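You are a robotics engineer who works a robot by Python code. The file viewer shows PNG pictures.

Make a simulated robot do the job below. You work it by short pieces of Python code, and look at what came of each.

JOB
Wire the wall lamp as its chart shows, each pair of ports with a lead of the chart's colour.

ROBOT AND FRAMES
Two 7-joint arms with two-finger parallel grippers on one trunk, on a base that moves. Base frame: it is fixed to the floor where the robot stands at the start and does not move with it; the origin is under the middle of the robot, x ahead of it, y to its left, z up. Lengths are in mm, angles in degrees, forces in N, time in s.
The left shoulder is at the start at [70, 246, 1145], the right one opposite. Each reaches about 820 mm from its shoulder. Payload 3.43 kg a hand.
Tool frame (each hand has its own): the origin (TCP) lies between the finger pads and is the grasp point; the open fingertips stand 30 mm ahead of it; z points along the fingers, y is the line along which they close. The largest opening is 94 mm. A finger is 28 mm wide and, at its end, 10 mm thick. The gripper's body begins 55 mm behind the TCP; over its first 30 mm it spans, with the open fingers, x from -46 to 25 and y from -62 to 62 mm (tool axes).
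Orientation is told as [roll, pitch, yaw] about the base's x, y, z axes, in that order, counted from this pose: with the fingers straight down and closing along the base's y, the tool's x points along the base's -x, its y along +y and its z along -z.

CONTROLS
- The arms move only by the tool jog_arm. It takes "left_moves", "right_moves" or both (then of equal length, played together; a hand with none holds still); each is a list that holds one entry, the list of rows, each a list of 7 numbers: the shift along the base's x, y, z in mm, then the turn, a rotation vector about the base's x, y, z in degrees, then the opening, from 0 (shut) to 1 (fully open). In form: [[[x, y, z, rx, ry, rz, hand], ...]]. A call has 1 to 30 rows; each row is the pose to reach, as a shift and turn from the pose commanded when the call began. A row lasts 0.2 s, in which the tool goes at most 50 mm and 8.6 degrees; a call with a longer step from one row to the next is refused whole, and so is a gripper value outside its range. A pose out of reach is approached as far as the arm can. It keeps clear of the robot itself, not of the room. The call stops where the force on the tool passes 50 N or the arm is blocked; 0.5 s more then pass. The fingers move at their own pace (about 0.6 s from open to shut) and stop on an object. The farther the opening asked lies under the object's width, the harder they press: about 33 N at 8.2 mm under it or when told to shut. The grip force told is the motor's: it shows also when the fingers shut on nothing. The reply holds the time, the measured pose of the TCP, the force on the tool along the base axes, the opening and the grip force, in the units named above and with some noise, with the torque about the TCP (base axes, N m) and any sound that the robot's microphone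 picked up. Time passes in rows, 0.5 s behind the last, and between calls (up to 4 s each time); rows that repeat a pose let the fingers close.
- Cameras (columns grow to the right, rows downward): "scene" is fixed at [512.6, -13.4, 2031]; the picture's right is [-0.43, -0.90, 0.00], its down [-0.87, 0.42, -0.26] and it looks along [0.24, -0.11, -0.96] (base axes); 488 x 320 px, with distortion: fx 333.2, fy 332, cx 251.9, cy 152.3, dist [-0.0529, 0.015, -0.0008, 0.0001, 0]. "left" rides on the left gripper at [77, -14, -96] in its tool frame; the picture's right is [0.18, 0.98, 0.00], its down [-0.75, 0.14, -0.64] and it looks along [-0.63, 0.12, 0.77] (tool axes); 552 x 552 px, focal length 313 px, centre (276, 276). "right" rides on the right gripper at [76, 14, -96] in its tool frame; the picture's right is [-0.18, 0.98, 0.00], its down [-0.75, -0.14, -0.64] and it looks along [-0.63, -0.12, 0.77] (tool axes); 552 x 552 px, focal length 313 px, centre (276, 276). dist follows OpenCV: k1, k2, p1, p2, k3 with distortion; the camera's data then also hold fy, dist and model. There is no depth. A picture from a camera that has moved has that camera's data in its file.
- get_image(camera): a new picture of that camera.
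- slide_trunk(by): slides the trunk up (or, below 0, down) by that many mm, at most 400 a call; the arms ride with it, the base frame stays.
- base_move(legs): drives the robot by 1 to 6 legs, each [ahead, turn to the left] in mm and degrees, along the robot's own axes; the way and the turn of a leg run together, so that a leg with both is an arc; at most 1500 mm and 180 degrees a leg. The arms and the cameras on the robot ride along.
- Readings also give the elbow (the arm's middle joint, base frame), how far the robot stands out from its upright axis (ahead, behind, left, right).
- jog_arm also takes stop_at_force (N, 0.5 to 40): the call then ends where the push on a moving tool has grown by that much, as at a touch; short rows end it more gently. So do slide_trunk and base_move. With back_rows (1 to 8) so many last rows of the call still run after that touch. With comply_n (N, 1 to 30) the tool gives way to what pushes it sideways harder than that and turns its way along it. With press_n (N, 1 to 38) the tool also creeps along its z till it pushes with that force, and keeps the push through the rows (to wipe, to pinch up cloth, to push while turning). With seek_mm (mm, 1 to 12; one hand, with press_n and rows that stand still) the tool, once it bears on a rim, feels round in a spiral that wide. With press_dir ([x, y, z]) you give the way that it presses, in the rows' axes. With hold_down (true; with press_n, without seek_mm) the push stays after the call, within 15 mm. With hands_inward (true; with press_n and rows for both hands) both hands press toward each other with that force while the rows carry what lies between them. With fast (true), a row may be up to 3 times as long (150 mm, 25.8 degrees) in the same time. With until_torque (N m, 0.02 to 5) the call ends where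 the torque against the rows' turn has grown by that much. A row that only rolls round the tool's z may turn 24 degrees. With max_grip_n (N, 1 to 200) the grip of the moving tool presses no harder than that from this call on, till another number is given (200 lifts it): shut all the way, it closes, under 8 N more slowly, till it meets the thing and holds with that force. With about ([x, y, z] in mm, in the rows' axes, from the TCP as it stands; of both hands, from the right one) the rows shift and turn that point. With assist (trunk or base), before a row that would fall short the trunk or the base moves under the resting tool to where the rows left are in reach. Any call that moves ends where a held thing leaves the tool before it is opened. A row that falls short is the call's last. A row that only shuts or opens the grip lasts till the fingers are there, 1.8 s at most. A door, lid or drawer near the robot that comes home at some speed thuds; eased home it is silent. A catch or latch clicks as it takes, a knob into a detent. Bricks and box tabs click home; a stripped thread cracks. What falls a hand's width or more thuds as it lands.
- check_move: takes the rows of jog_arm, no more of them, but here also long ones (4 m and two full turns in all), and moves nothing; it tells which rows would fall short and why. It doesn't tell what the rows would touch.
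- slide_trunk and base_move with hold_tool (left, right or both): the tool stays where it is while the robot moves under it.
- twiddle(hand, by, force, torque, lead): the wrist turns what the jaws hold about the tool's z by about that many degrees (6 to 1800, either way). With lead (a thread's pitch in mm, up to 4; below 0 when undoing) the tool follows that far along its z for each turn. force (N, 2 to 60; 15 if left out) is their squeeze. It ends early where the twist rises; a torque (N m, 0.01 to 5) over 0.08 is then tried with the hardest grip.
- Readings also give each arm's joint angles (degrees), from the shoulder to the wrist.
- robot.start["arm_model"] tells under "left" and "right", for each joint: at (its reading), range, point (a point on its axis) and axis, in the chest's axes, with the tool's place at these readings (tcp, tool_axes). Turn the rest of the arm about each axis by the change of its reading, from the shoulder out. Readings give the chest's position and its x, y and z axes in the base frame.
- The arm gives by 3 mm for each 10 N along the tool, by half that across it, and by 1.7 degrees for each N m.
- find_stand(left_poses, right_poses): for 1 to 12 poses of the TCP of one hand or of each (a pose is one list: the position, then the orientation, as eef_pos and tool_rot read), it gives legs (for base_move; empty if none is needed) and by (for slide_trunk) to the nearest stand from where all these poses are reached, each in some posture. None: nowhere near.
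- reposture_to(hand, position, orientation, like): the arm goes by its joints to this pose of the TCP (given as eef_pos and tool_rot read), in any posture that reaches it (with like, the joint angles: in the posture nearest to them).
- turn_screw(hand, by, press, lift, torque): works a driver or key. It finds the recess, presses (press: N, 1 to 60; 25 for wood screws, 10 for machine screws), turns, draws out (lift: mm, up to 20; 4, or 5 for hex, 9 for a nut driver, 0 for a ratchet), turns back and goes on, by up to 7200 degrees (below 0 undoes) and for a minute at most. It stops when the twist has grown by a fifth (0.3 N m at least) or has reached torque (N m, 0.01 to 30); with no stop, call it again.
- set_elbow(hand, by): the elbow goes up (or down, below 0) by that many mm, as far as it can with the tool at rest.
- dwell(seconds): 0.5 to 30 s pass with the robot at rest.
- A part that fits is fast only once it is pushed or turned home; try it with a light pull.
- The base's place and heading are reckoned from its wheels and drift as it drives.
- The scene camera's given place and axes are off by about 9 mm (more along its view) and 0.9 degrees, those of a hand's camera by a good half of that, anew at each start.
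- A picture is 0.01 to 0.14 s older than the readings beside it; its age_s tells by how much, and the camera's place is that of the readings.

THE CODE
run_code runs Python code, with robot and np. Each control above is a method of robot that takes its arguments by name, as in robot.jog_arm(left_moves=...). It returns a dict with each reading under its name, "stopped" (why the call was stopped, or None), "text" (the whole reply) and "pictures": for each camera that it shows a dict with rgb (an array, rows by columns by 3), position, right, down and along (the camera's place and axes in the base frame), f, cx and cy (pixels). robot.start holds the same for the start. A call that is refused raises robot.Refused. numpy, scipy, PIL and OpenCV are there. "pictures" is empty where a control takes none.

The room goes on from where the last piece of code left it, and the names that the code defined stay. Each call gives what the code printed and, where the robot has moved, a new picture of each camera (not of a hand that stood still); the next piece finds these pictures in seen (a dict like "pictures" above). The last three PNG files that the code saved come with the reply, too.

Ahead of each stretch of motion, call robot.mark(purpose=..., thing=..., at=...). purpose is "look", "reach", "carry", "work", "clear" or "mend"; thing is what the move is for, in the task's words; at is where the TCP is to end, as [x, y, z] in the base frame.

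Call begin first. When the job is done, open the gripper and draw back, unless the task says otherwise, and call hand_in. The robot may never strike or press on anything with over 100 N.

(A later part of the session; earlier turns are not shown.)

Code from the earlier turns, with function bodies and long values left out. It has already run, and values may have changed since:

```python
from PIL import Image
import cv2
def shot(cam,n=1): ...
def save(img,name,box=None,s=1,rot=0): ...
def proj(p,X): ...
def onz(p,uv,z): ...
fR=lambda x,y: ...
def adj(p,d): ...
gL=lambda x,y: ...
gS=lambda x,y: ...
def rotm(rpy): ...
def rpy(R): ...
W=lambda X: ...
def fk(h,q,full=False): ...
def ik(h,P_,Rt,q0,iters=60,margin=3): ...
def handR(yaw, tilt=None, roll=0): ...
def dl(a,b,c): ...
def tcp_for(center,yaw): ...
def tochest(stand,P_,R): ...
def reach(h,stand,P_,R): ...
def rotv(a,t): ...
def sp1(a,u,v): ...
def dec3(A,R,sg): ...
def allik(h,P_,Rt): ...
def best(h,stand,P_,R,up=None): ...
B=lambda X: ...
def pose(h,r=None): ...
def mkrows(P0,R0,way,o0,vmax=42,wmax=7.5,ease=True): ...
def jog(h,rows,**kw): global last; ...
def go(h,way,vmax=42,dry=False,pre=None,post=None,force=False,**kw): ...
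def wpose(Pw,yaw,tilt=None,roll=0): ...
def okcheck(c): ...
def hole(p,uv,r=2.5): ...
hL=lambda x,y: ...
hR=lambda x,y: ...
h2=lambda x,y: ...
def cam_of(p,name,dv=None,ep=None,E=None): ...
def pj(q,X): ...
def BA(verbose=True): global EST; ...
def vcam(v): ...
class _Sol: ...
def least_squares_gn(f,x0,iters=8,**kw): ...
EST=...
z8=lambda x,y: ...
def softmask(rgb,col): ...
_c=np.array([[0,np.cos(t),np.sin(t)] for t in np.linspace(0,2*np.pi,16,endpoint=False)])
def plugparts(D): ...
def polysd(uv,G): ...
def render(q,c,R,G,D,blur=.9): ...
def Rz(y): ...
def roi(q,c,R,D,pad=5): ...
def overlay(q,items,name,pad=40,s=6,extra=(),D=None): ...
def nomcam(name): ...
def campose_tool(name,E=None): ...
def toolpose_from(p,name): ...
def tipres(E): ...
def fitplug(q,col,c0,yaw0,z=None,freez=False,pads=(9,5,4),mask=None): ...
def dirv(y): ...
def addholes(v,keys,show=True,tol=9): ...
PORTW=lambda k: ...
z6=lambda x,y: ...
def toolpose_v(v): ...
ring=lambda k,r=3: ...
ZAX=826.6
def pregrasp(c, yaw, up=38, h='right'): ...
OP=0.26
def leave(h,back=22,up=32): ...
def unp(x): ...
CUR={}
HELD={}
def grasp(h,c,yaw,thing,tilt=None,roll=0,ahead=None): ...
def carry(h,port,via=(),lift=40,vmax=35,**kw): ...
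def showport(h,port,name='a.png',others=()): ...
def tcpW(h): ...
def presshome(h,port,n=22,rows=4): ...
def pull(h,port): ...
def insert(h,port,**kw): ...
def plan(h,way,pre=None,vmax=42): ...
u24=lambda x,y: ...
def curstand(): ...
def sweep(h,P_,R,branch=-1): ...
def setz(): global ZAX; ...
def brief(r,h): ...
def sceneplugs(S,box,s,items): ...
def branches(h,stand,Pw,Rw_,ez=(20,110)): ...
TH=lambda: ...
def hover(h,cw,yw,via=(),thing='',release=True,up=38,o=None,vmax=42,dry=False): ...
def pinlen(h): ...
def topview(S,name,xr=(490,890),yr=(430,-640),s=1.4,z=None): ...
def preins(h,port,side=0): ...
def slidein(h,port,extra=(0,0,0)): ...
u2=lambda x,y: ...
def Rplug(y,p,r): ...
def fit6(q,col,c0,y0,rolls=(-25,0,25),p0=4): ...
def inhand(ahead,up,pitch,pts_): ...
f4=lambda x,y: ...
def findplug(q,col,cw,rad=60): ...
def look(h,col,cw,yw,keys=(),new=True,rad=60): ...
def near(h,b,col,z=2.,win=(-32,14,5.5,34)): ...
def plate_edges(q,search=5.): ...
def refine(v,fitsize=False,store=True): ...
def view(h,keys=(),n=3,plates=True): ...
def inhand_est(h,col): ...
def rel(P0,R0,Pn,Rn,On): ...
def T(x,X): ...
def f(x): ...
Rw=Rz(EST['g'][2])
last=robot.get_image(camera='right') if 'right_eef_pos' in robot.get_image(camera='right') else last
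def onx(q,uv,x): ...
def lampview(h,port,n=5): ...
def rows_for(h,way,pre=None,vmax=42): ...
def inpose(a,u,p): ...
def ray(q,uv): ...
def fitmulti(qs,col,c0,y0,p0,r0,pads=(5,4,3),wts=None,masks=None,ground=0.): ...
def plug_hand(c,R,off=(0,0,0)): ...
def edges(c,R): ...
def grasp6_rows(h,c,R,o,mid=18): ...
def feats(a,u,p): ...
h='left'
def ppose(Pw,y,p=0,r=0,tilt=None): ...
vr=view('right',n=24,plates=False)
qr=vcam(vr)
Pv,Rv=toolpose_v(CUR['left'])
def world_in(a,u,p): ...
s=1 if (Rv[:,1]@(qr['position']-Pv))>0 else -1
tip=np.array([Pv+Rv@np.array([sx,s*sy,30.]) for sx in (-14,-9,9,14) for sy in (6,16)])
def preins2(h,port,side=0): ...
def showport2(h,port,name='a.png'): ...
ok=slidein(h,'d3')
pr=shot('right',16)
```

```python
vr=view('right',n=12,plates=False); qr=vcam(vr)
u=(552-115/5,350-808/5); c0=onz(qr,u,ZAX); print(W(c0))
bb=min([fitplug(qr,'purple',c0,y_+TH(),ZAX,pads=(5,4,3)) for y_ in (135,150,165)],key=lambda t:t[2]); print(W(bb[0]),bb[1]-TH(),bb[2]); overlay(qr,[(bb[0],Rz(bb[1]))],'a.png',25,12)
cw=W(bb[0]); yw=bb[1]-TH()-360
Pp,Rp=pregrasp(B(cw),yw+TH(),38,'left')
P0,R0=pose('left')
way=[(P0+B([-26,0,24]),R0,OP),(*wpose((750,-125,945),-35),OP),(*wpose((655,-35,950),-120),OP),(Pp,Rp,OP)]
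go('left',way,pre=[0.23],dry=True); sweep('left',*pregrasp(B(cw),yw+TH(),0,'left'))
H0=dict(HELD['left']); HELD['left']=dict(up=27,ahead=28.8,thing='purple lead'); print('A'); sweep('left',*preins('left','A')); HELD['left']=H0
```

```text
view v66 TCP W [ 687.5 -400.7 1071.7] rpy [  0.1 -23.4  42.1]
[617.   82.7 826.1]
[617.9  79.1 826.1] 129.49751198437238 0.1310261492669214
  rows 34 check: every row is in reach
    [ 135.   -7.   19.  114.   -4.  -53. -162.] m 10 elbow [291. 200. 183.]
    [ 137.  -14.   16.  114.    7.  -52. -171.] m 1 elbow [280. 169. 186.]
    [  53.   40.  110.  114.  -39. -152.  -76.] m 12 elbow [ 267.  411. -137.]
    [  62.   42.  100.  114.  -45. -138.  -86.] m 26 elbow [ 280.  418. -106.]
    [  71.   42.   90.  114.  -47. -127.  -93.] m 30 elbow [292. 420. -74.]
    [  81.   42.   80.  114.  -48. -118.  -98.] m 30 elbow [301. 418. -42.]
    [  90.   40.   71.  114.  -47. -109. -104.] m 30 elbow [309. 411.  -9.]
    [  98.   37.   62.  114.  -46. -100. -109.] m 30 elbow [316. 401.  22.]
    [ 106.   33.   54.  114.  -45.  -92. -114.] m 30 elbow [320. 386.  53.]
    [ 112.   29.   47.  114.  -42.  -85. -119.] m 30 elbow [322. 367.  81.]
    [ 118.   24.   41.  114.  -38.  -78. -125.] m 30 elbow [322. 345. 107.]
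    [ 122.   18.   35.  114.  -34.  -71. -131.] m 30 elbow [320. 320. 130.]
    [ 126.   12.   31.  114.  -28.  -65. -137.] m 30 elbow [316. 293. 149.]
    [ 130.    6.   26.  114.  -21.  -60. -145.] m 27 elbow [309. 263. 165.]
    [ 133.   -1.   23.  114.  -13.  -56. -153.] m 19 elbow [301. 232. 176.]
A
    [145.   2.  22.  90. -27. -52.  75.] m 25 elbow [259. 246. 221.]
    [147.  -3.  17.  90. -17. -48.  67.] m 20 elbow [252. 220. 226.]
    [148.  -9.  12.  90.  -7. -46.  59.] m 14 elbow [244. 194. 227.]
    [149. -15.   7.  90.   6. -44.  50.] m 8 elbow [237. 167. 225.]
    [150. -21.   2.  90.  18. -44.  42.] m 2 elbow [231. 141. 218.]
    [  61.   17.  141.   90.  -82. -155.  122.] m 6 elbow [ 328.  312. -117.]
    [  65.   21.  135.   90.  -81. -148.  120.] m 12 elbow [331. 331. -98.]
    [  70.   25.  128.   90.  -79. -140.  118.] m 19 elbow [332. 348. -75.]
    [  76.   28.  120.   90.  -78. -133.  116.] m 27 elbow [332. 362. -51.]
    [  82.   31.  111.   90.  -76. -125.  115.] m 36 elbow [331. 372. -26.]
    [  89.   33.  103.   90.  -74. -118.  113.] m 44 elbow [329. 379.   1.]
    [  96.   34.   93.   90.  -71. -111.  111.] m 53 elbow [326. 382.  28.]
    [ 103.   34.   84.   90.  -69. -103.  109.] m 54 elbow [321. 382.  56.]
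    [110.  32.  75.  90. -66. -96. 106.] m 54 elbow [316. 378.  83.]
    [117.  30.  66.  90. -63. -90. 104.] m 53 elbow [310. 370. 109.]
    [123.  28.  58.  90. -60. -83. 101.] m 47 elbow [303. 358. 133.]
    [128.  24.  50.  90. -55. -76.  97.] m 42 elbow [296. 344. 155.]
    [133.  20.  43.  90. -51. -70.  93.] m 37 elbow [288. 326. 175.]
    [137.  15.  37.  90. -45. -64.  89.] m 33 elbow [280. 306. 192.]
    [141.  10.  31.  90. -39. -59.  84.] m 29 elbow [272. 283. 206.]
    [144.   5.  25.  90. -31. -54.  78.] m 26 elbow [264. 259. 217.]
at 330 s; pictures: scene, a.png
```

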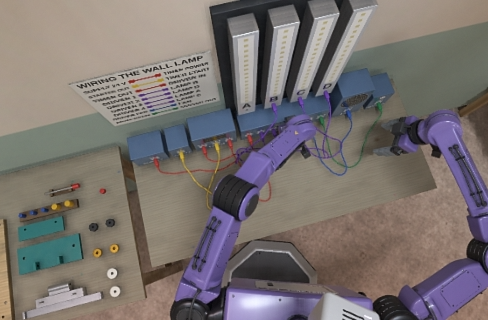

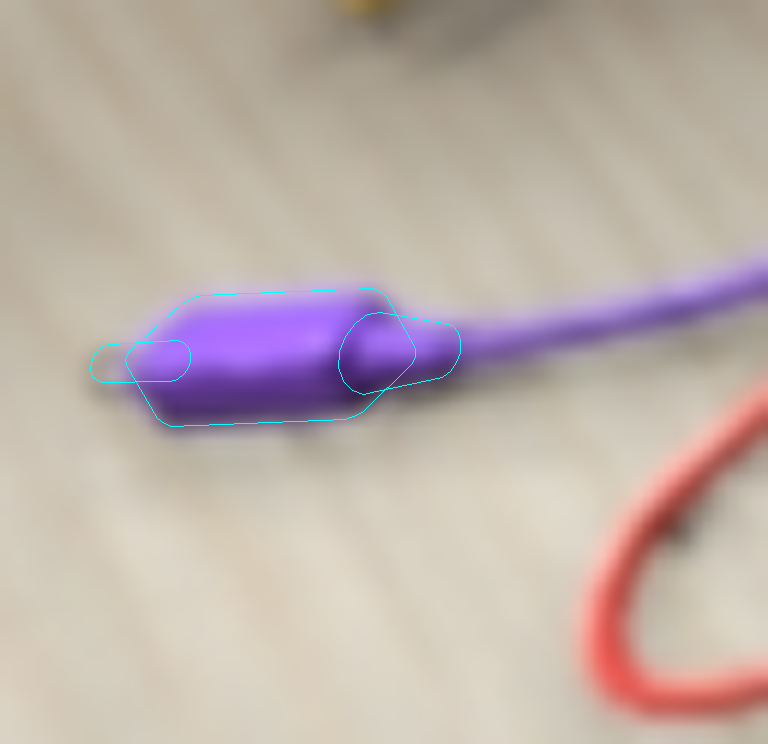

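```python
cw=np.array([618,80,ZAX]); yw=-227
Pp,Rp=pregrasp(B(cw),yw+TH(),38,'left'); P0,R0=pose('left')
robot.mark(purpose='clear',thing='purple lead in DRIVER 3',at=B([770,-140,940]).tolist())
r=go('left',[(P0+B([-26,0,24]),R0,OP),(*wpose((770,-138,940),-25,21),OP)],pre=[0.23],vmax=32)
if r and not r['stopped']:
    robot.mark(purpose='reach',thing='purple lead',at=Pp.tolist())
    r=go('left',[(*wpose((660,-45,955),-115),OP),(Pp,Rp,OP)])
    b=look('left','purple',cw,yw,rad=45); topview(shot('scene',10),'c.png',xr=(540,880),yr=(340,-240),s=2.5)
```

```text
rows 7 check: every row is in reach
  t 331.8  | W [ 767.8 -140.3  939.9] F [ 0.8 -0.2  0.4] open 24.8 grip 0.0 q [132.  -6.  34.  91. -43. -41.  72.]
  rows 28 check: every row is in reach
  t 337.8  | W [627.2  71.8 892.1] F [-0.3 -0.4  0. ] open 24.8 grip 0.0 q [ 102.   41.   64.  117.  -40. -104. -105.]
  few plate edges 0
  view v67 TCP W [627.2  71.6 892. ] rpy [  0.3 -22.8 123.2]
  plug W [615.4  77.5 826.1] yaw -226.4 rms 0.091
at 338 s; pictures: scene, left, a.png, b.png, c.png
```

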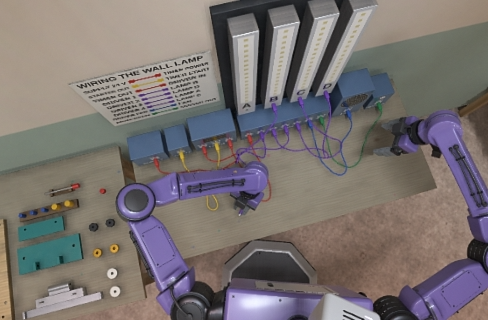

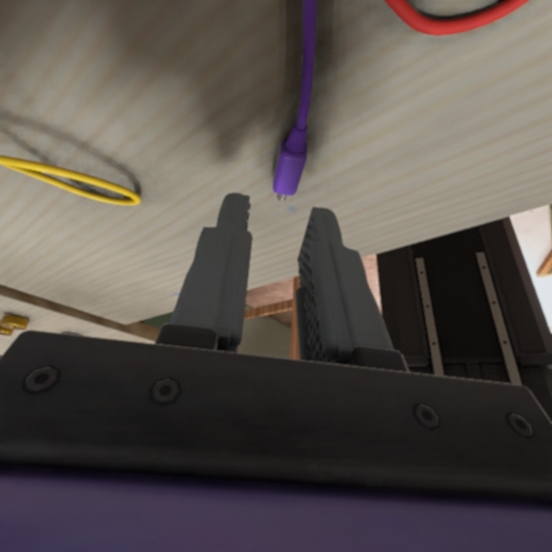

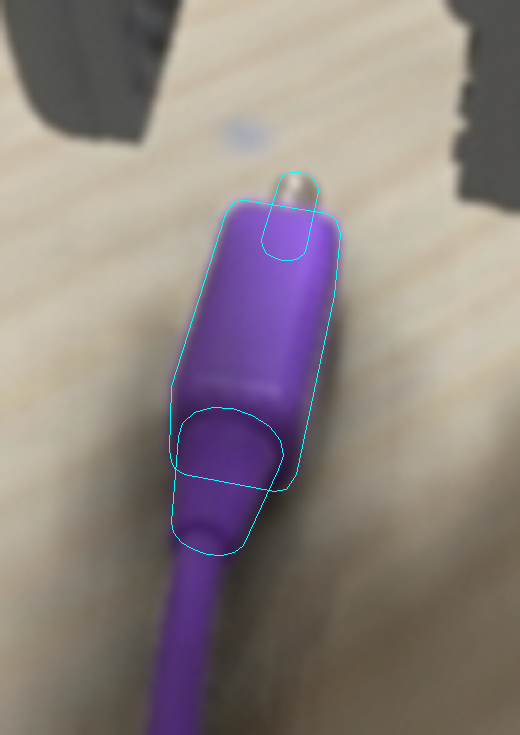

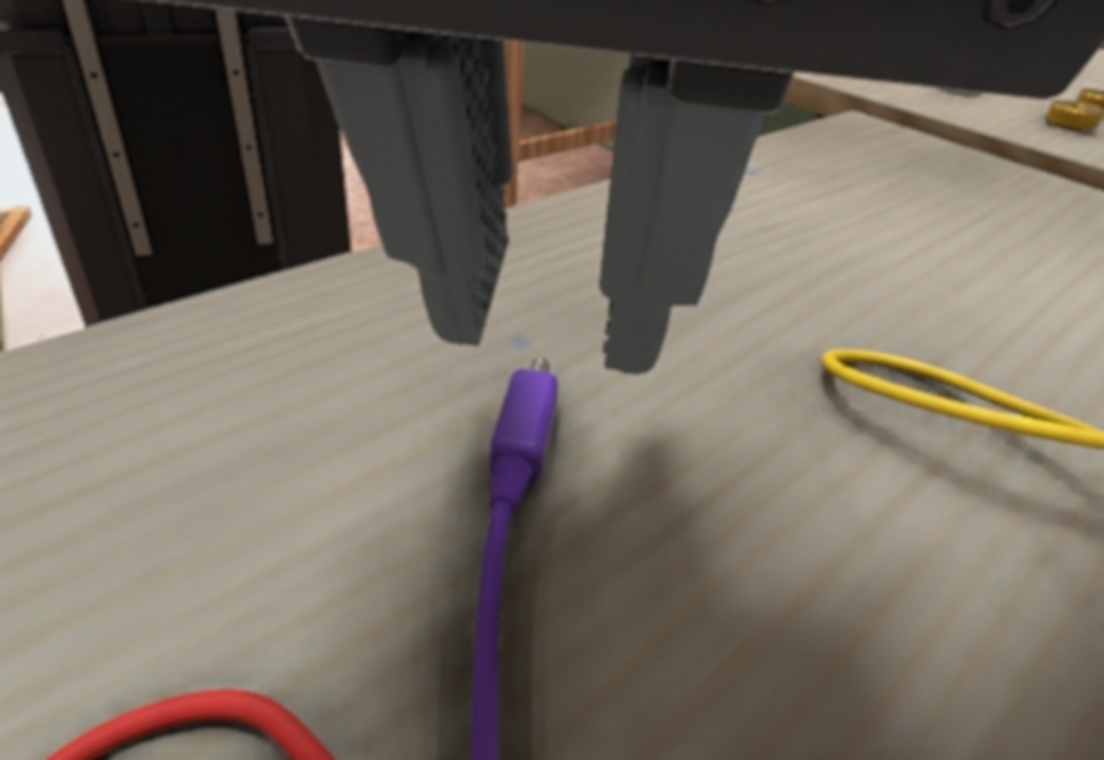

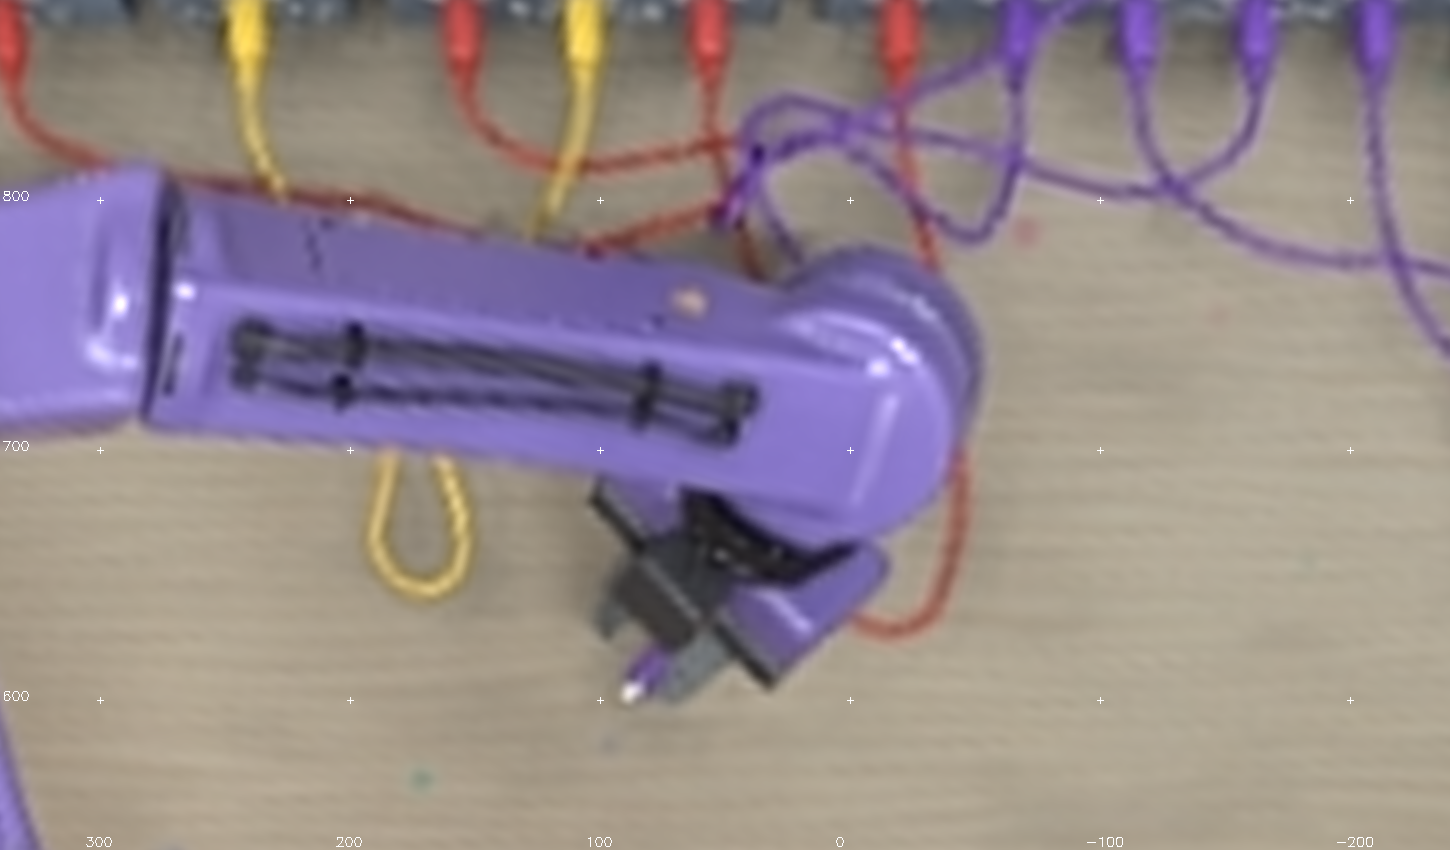

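```python
h='left'
if grasp(h,b[0],b[1],'purple lead'):
    P0,R0=pose(h); tgt=preins(h,'A',-4); robot.mark(purpose='carry',thing='purple lead to LAMP A',at=tgt[0].tolist())
    way=[(P0+[0,0,36]+R0[:,2]*[-4,-4,0],Rz(12)@R0,0),(*wpose((630,5,940),-165),0),(*wpose((685,-50,1000),-100),0),(*wpose((770,-42,1048),-36),0)]
    r=go(h,way,vmax=33)
    if r and not r['stopped'] and np.linalg.norm(r['left_contact_force'])<3:
        r=go(h,[(*wpose((822,-28,1044),-9),0),(*tgt,0)],vmax=22)
        v=lampview(h,'A'); showport(h,'A'); inhand_est(h,'purple')
    topview(shot('scene',10),'b.png',xr=(540,880),yr=(340,-240),s=2.5); pr=shot('right',16); save(pr['rgb'],'c.png',(280,130,552,350),5,180)
```

```text
descend [ -2.1  -4.8 -38.6] [ 0.3 -0.2  0.4]
  t 339.5  | W [626.6  65.9 853.8] F [-0.5  0.6  3.3] open 12.1 grip 33.4 q [  98.   38.   62.  114.  -46. -100. -105.]
  held {'up': np.float64(27.34250297127278), 'ahead': 28.8, 'thing': 'purple lead'} z read 853.5
  rows 27 check: every row is in reach
  t 345.5  | W [ 771.7  -40.9 1047.5] F [ 0.3  0.7 -0.2] open 12.1 grip 33.2 q [148.  20.  37. 109. -44. -49.  54.]
  rows 7 check: every row is in reach
  t 347.3  | W [ 854.2  -22.9 1036.7] F [-0.7  0.3 -0.2] open 12.1 grip 32.7 q [143.   6.  26.  91. -33. -54.  80.]
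  plates: 50 edges, rms px 0.18 TCP W [ 852.7  -23.8 1035.9] change [-1.7 -1.  -0.4] 
  view v68 TCP W [ 852.7  -23.8 1035.9] rpy [ -0.1 -22.9 -10. ]
  port - plug shoulder (W): [27.6  4.7  1.8]
  front edge row 259.6 model 258.7
at 347 s; pictures: scene, left, a.png, b.png, c.png
```

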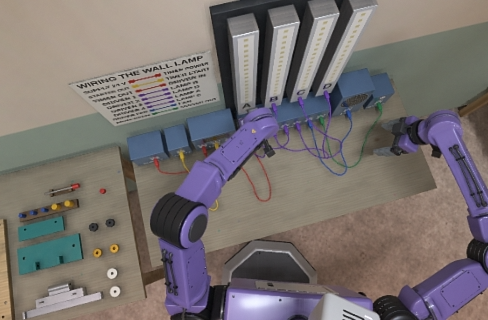

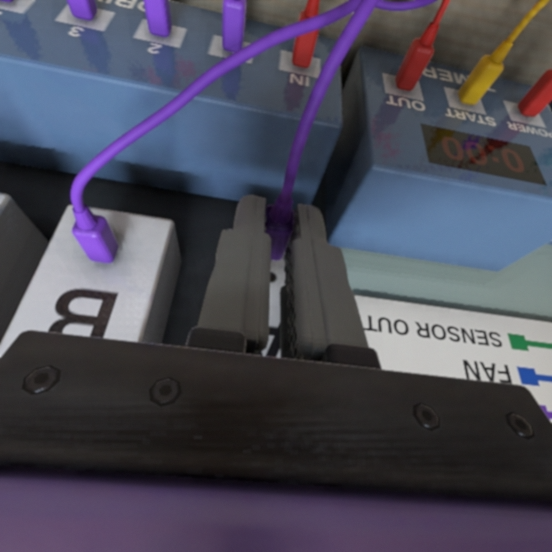

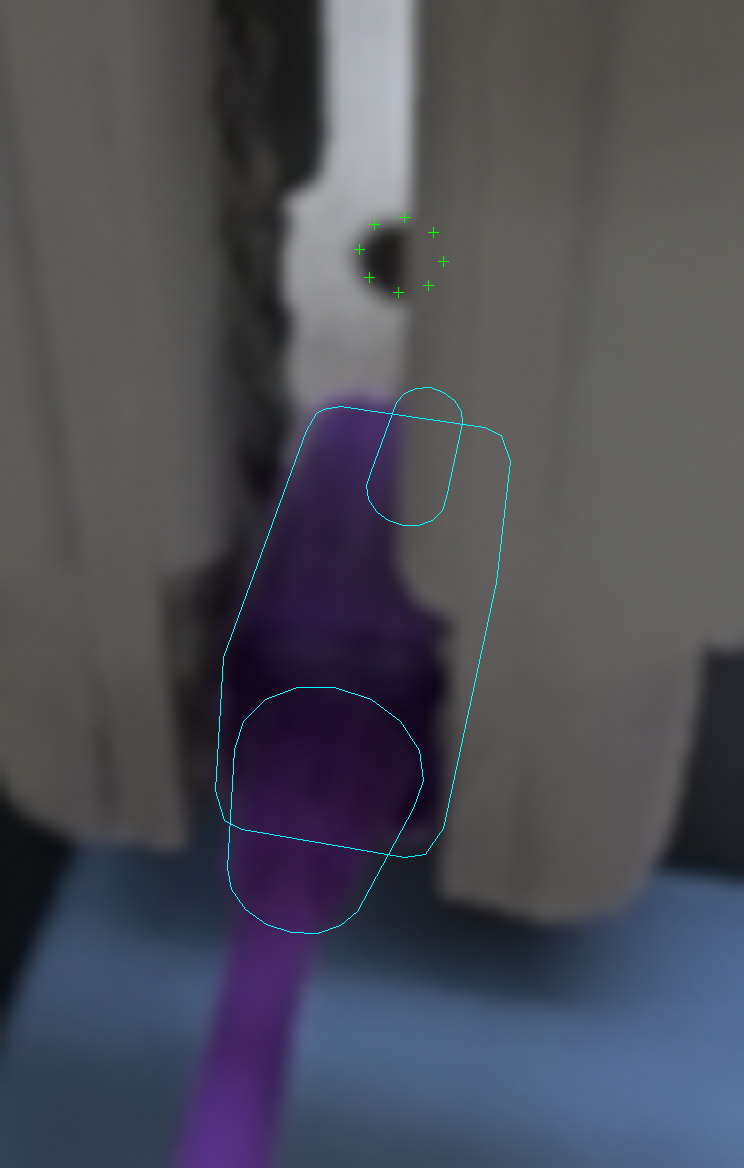

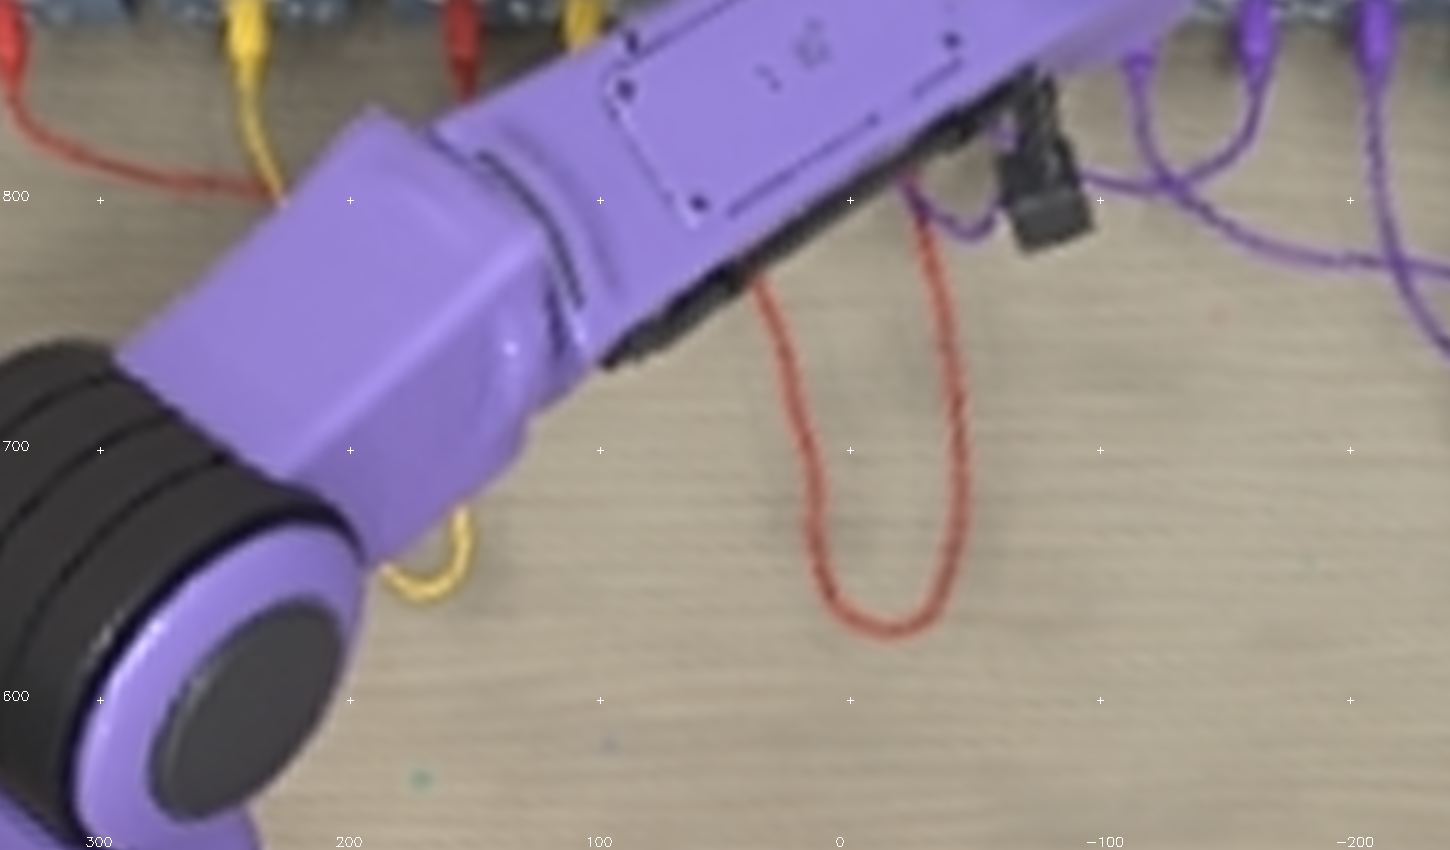

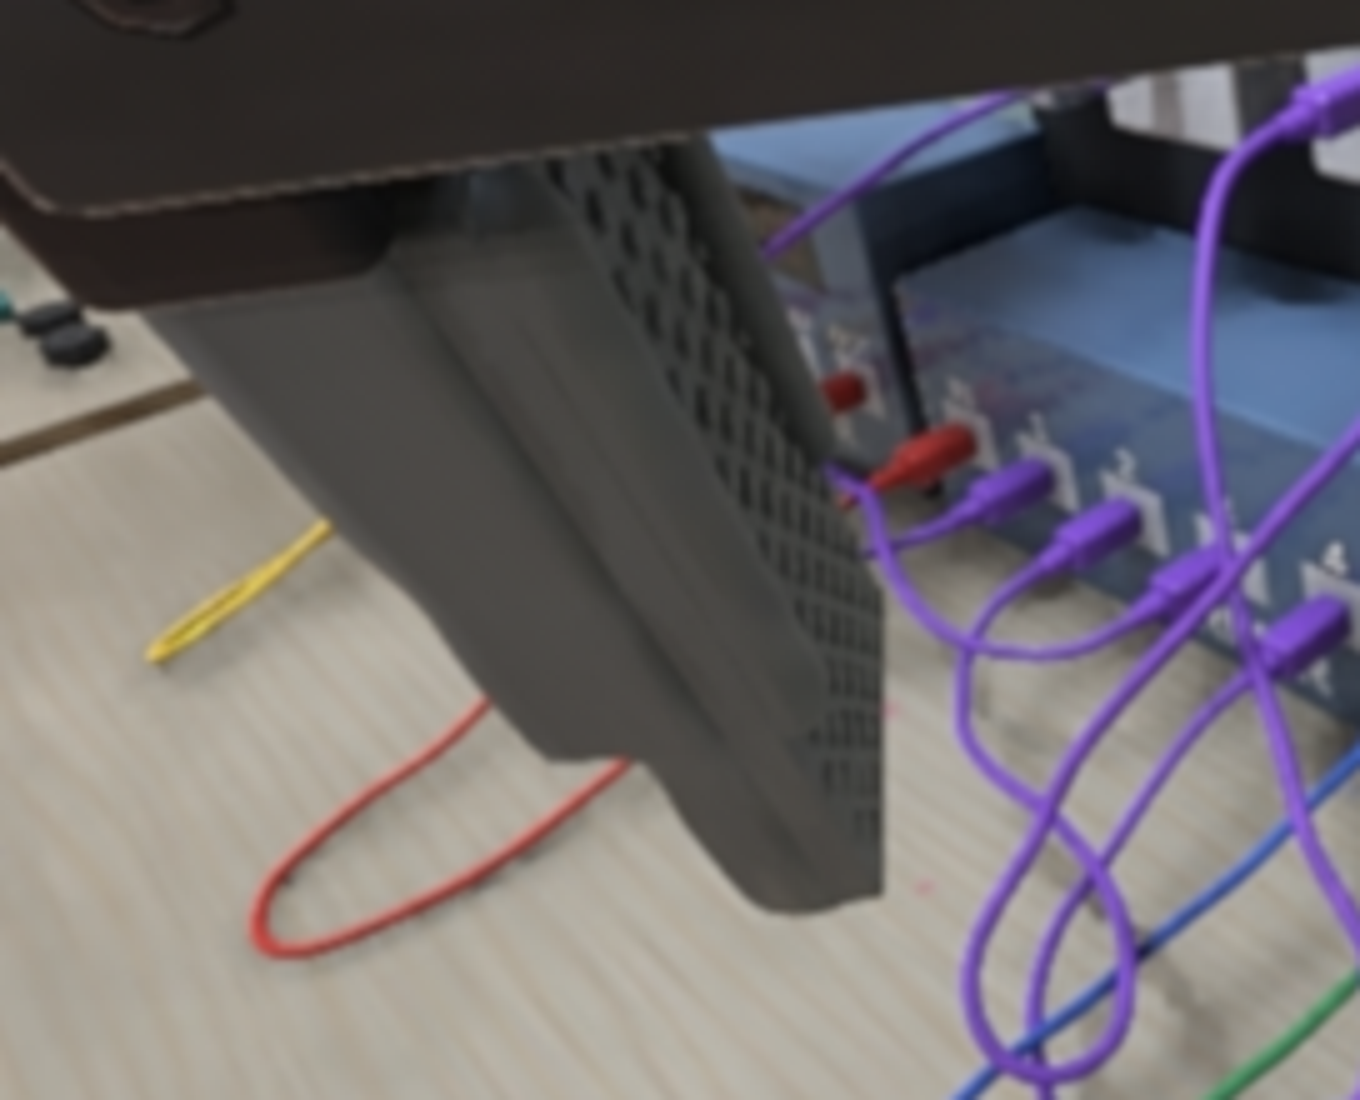

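```python
HELD[h].update(up=27.1)
ok=insert(h,'A',extra=np.array([0,0,-0.5]))
v=view(h,plates=False); showport(h,'A')
```

```text
t 349.6  | W [ 875.6  -20.6 1037.7] F [-6.6  0.4 -3.8] open 12.1 grip 33.0 q [140.   7.  26.  86. -32. -57.  77.]
  from home [-4.5 -0.9 -0.5]
  t 350.8  | W [ 882.8  -19.  1037.9] F [-9.5  2.1 -4.8] open 12.1 grip 32.8 q [139.   7.  26.  84. -31. -58.  76.]
   > heard: snap
  from home [2.5 0.2 0.1]
  t 352.7 STOP stopped in row 6 (left hand): the force on the tool changed by as much as was asked; the comman | W [ 882.4  -19.  1037.4] F [ 1.7 -1.2 -2. ] open 12.1 grip 32.8 q [140.   6.  26.  85. -32. -56.  77.]
  after pull: moved [-1.1 -0.   0.1] F [ 1.7 -1.2 -2. ]
HOLDS
  view v69 TCP W [ 881.7  -19.5 1037.1] rpy [ -0.  -23.1  -9.6]
  port - plug shoulder (W): [-1.4  0.1  0.3]
at 353 s; pictures: scene, left, a.png
```

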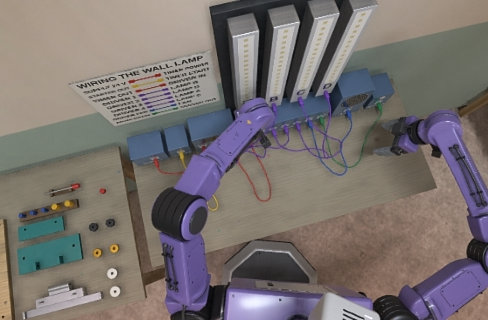

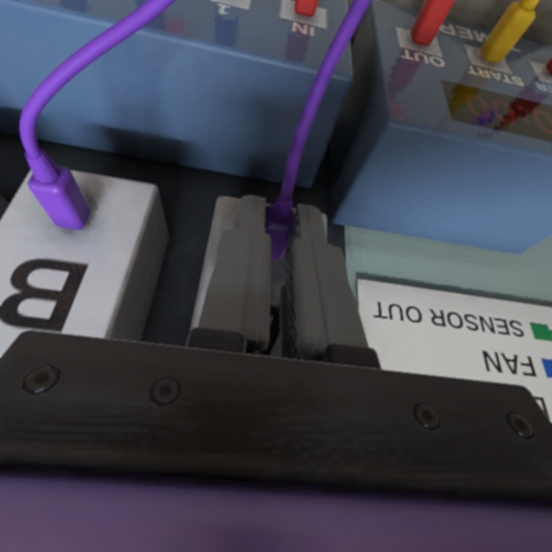

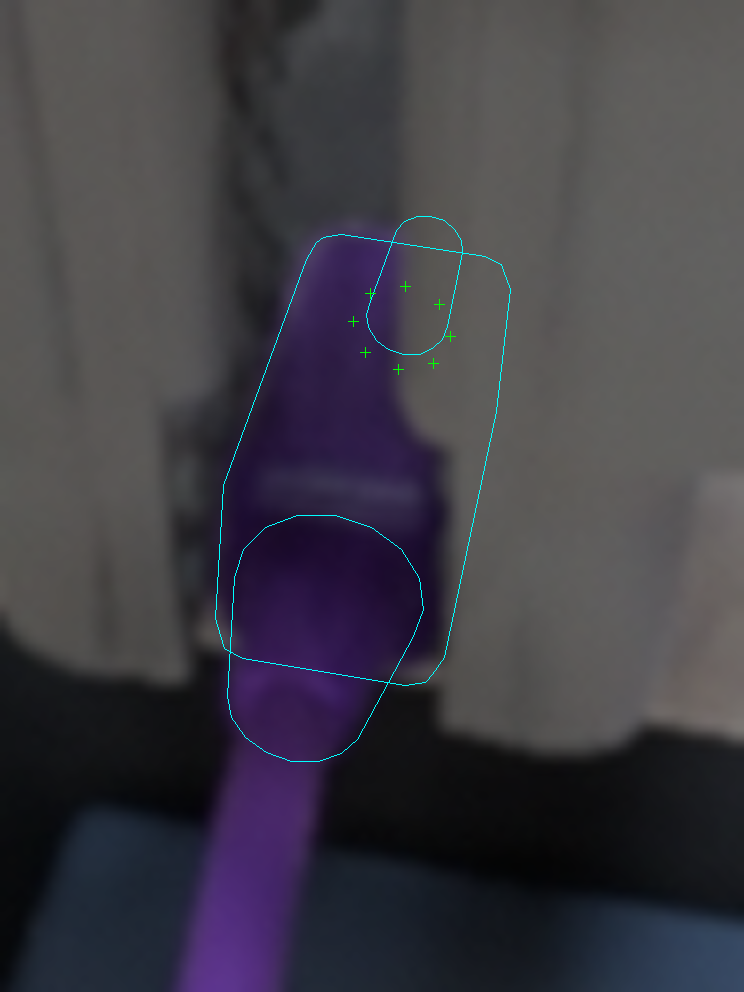

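```python
robot.mark(purpose='clear',thing='purple lead in LAMP A',at=B([730,190,1095]).tolist())
r=go('left',[leave('left',24,30),(*wpose((790,45,1092),-5),0.55),(*wpose((730,190,1095),-14),0.9)],pre=[0.23])
vl=view('left',n=12); ql=vcam(vl); vr=view('right',n=12,plates=False); qr=vcam(vr); S=shot('scene',16)
save(ql['rgb'],'a.png',(0,0,552,340),2.8,180); save(qr['rgb'],'b.png',(0,30,440,350),3.4,180); save(S['rgb'],'c.png',(120,0,410,220),5.2)
```

```text
rows 9 check: every row is in reach
  t 355.2  | W [ 727.3  188.  1097.9] F [ 0.6 -0.4  0.2] open 84.8 grip 0.1 q [ 171.   80.   34.  135.  -52. -104.   88.]
  few plate edges 0
  view v70 TCP W [ 727.4  188.6 1097.1] rpy [ -0.1 -23.  -24.2]
  view v71 TCP W [ 686.9 -400.3 1072.1] rpy [  0.1 -23.4  42.1]
at 355 s; pictures: scene, left, a.png, b.png, c.png
```

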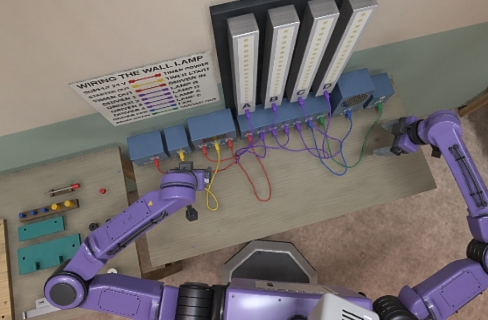

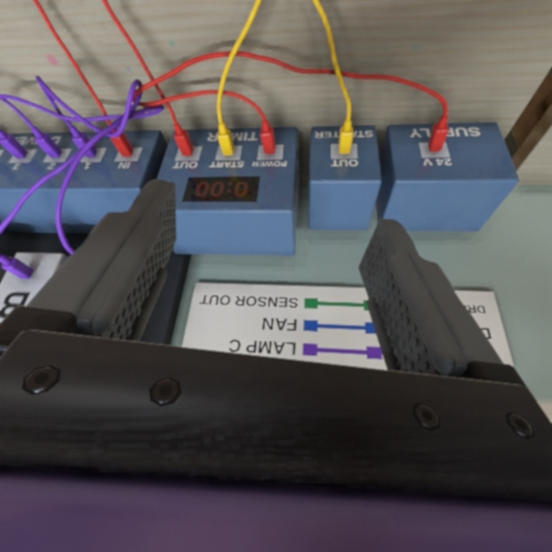

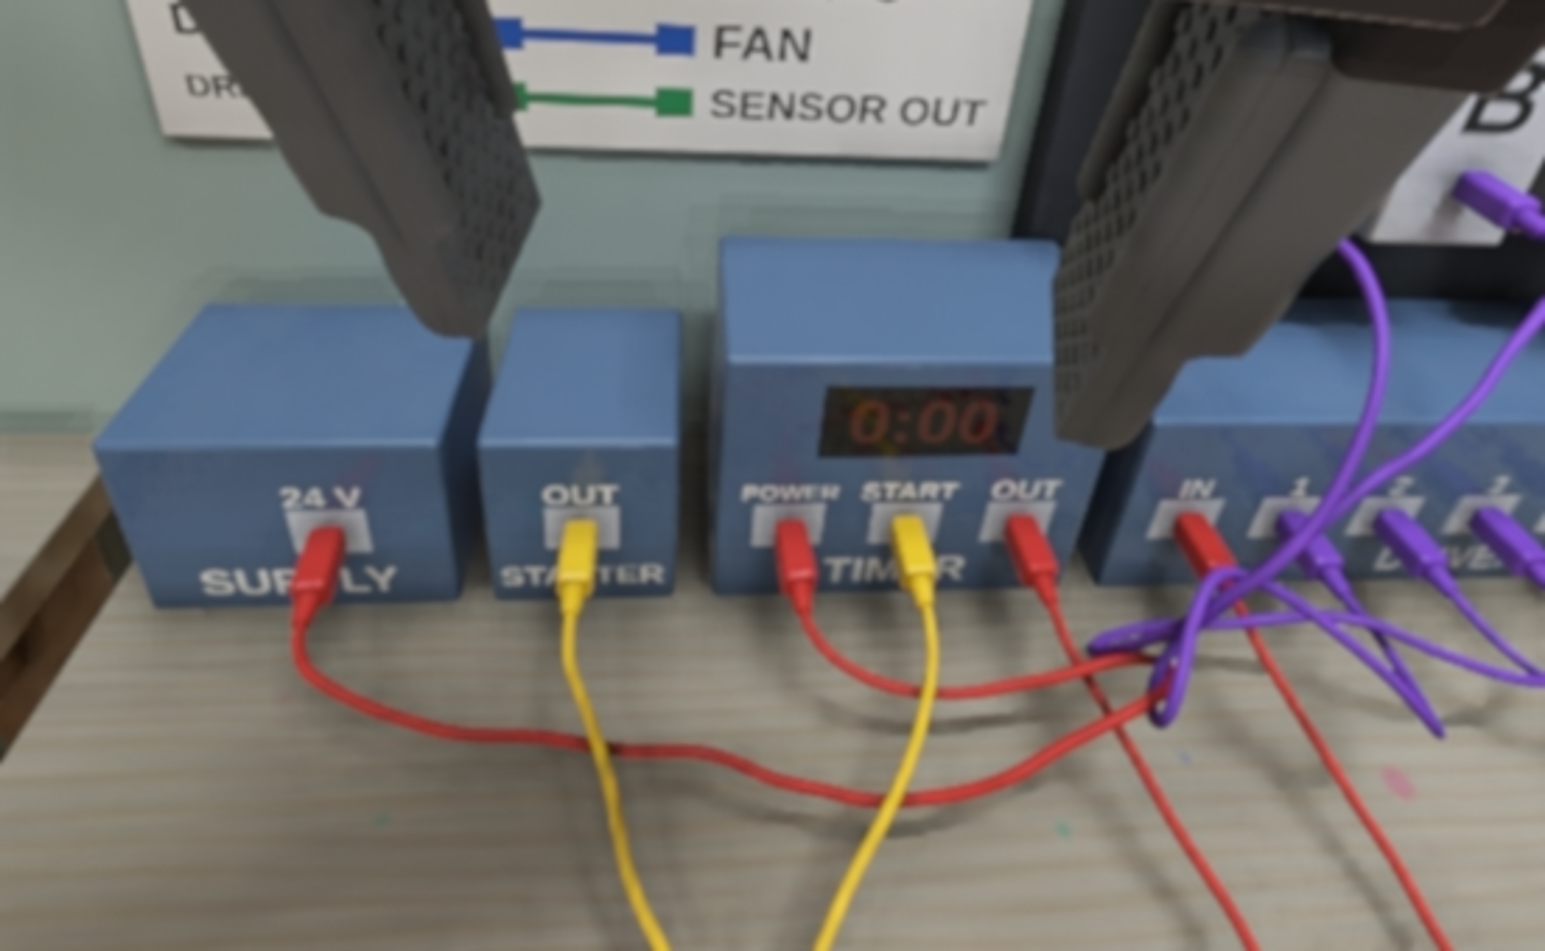

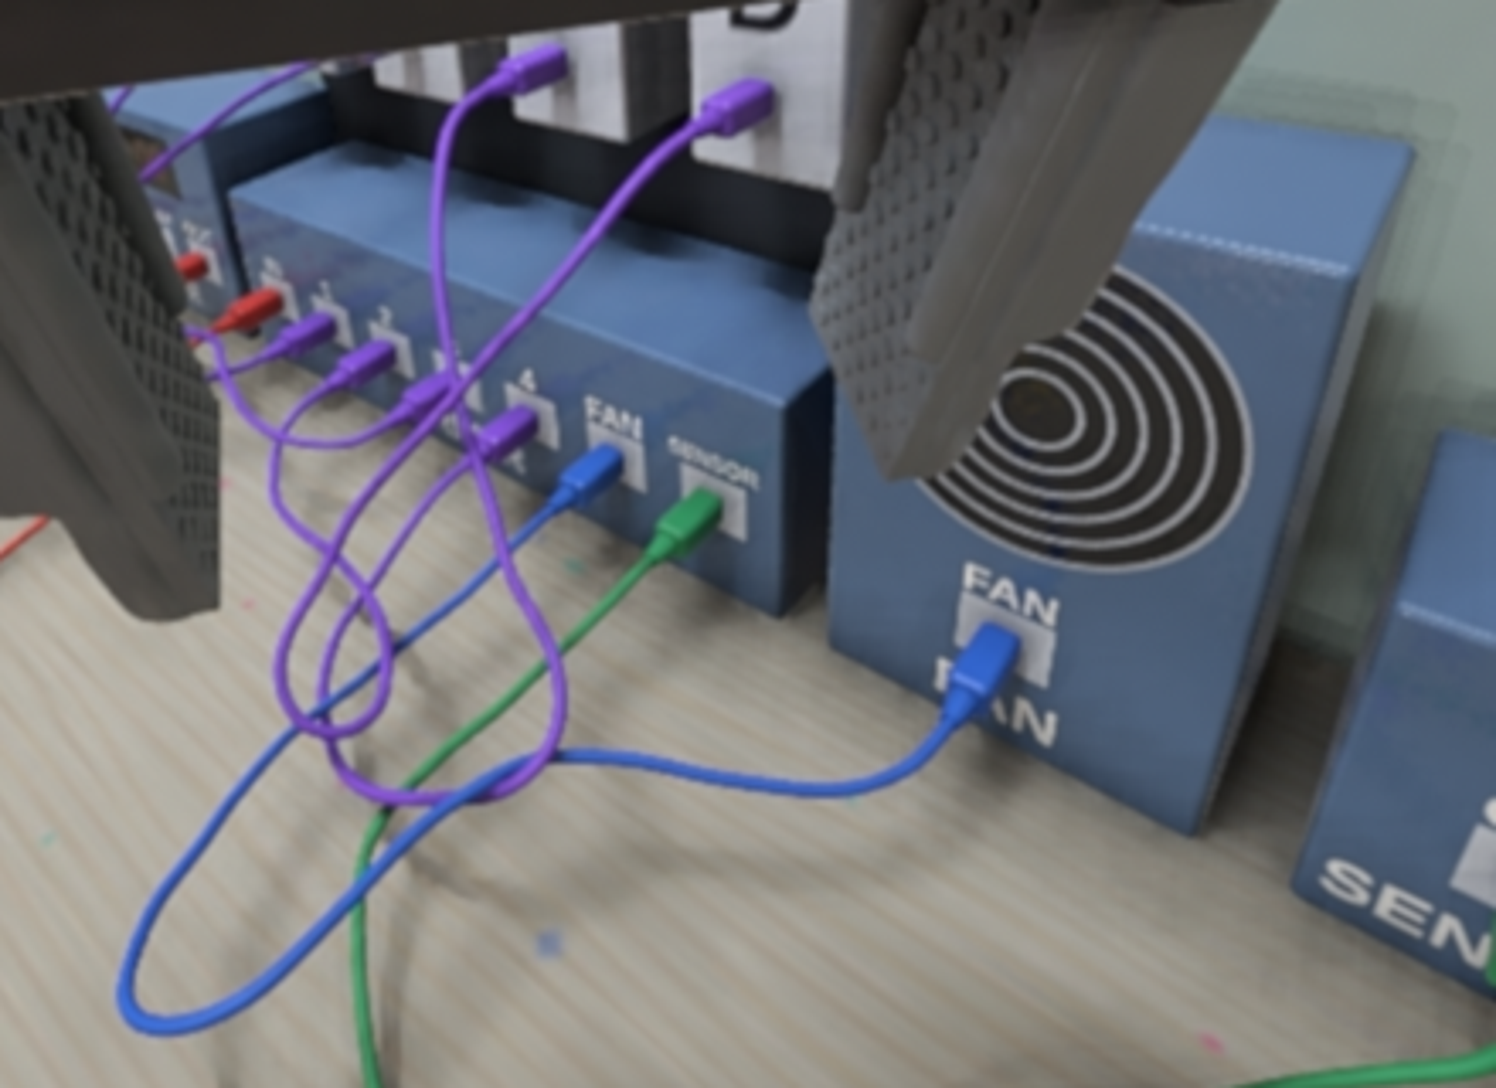

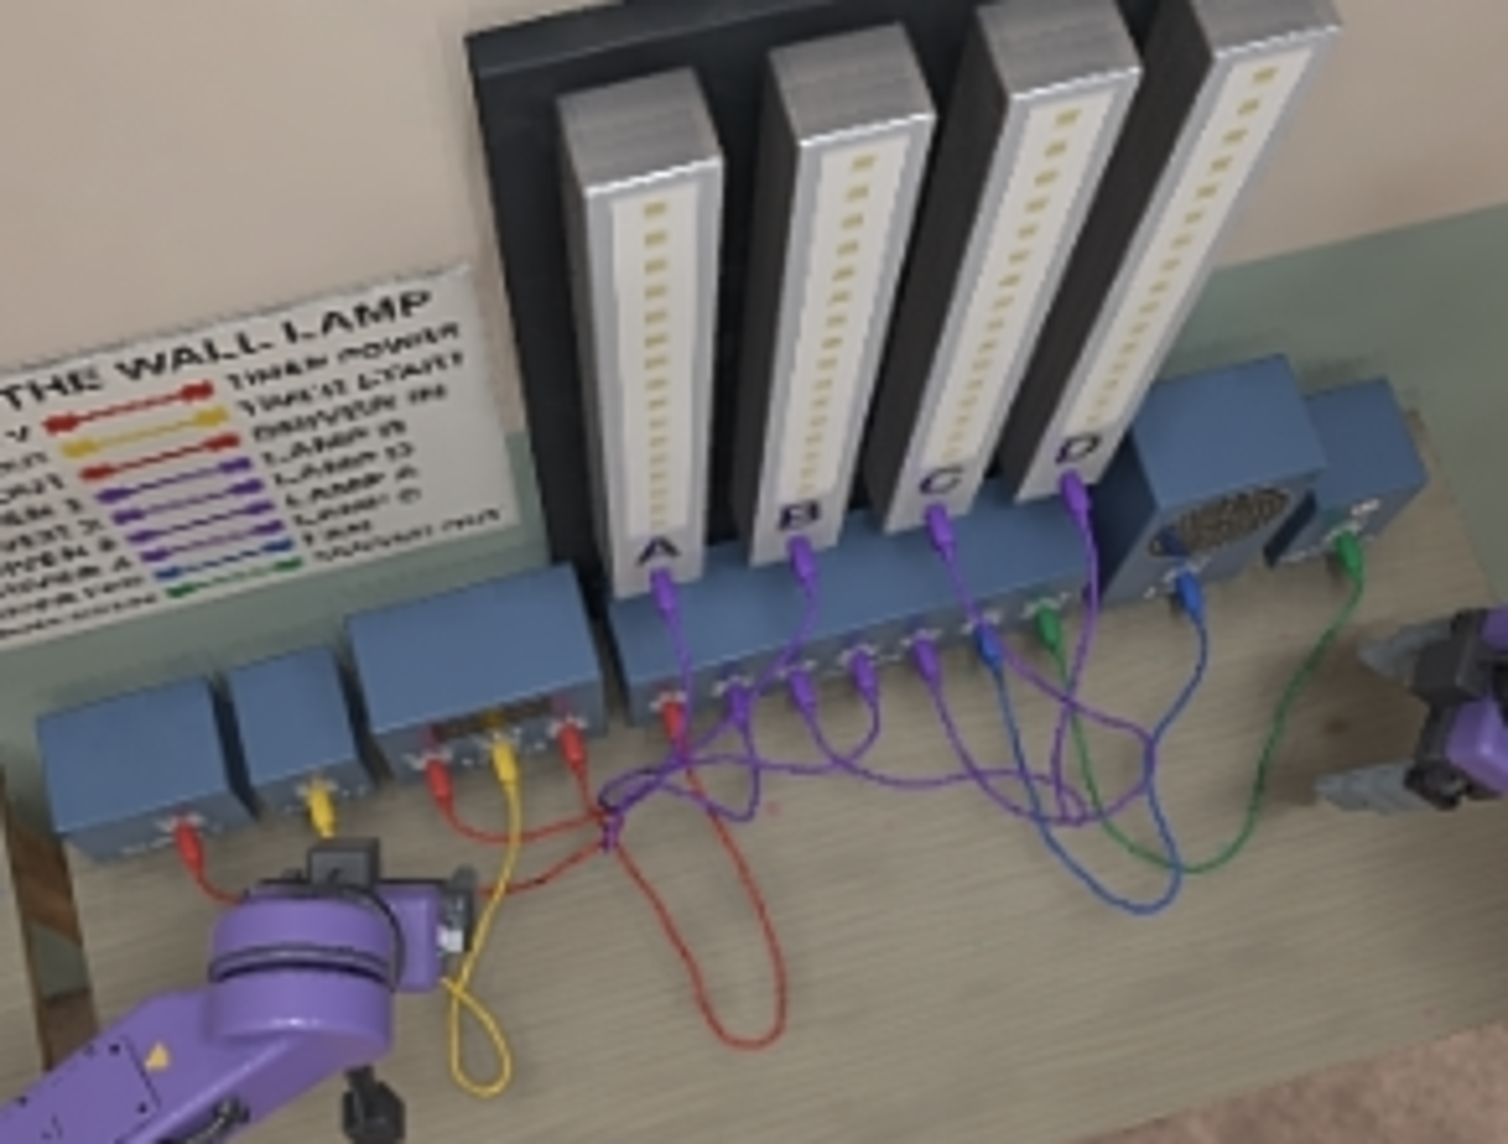

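```python
pl=shot('left',30); save(pl['rgb'],'a.png',(0,60,180,200),8.5,180)
S=shot('scene',30); save(S['rgb'],'b.png',(225,100,300,175),16)
sc=cam_of(S,'scene',None,EST['ep'])
COL=dict(supply='red',starter='yellow',tpower='red',tstart='yellow',tout='red',din='red',d1='purple',d2='purple',d3='purple',d4='purple',dfan='blue',dsense='green',fan='blue',sensor='green',A='purple',B='purple',C='purple',D='purple')
for nm,q,ks in (('left',ql,('supply','starter','tpower','tstart','tout','din','d2','B')),('right',qr,('din','d1','d2','d4','dfan','dsense','fan','C','D')),('scene',sc,tuple(COL))):
    out=[]
    for k in ks:
        c0=EST['X'][k]+B([-13.5,0,0])
        try: bb=fitplug(q,COL[k],c0,TH(),c0[2],pads=(3,3) if nm!='scene' else (2,2)); out.append('%s %.1f'%(k,W(bb[0]-c0)[0]))
        except Exception as e: out.append(k+' ?')
    print(nm,'x offset from flush:',', '.join(out))
# chart, straightened
ys,zs=np.meshgrid(np.arange(420,20,-.3),np.arange(1330,960,-.3))
uv=proj(sc,np.stack([np.full(ys.shape,965.),ys,zs],-1).reshape(-1,3)@Rw.T).reshape(*ys.shape,2).astype(np.float32)
Image.fromarray(np.clip(cv2.remap(S['rgb'].astype(np.float32),uv[...,0],uv[...,1],cv2.INTER_CUBIC)*1.3,0,255).astype(np.uint8)).save('c.png')
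print(last['text'][-200:])
```

```text
left x offset from flush: supply -1.3, starter -0.6, tpower -1.3, tstart -0.2, tout -0.1, din 1.5, d2 0.5, B -1.2
right x offset from flush: din 0.5, d1 0.8, d2 0.6, d4 -1.2, dfan -0.3, dsense 0.1, fan -0.2, C -0.9, D 1.8
scene x offset from flush: supply -3.5, starter -2.8, tpower -3.1, tstart -4.2, tout -1.9, din -1.0, d1 -0.1, d2 5.9, d3 0.9, d4 0.3, dfan 0.4, dsense -2.6, fan -0.3, sensor -2.4, A -0.3, B 0.2, C -1.3, D -2.3
s out: [625.0, 272.0, 602.0, 542.0]
chest position: [246.5, 1.4, 1142.4]
chest axes: [[0.8699, -0.4933, -0.0002], [0.4933, 0.8699, -0.0005], [0.0004, 0.0003, 1.0]]
stops so far: 1, the hardest at 90 N
at 355 s; pictures: a.png, b.png, c.png
```

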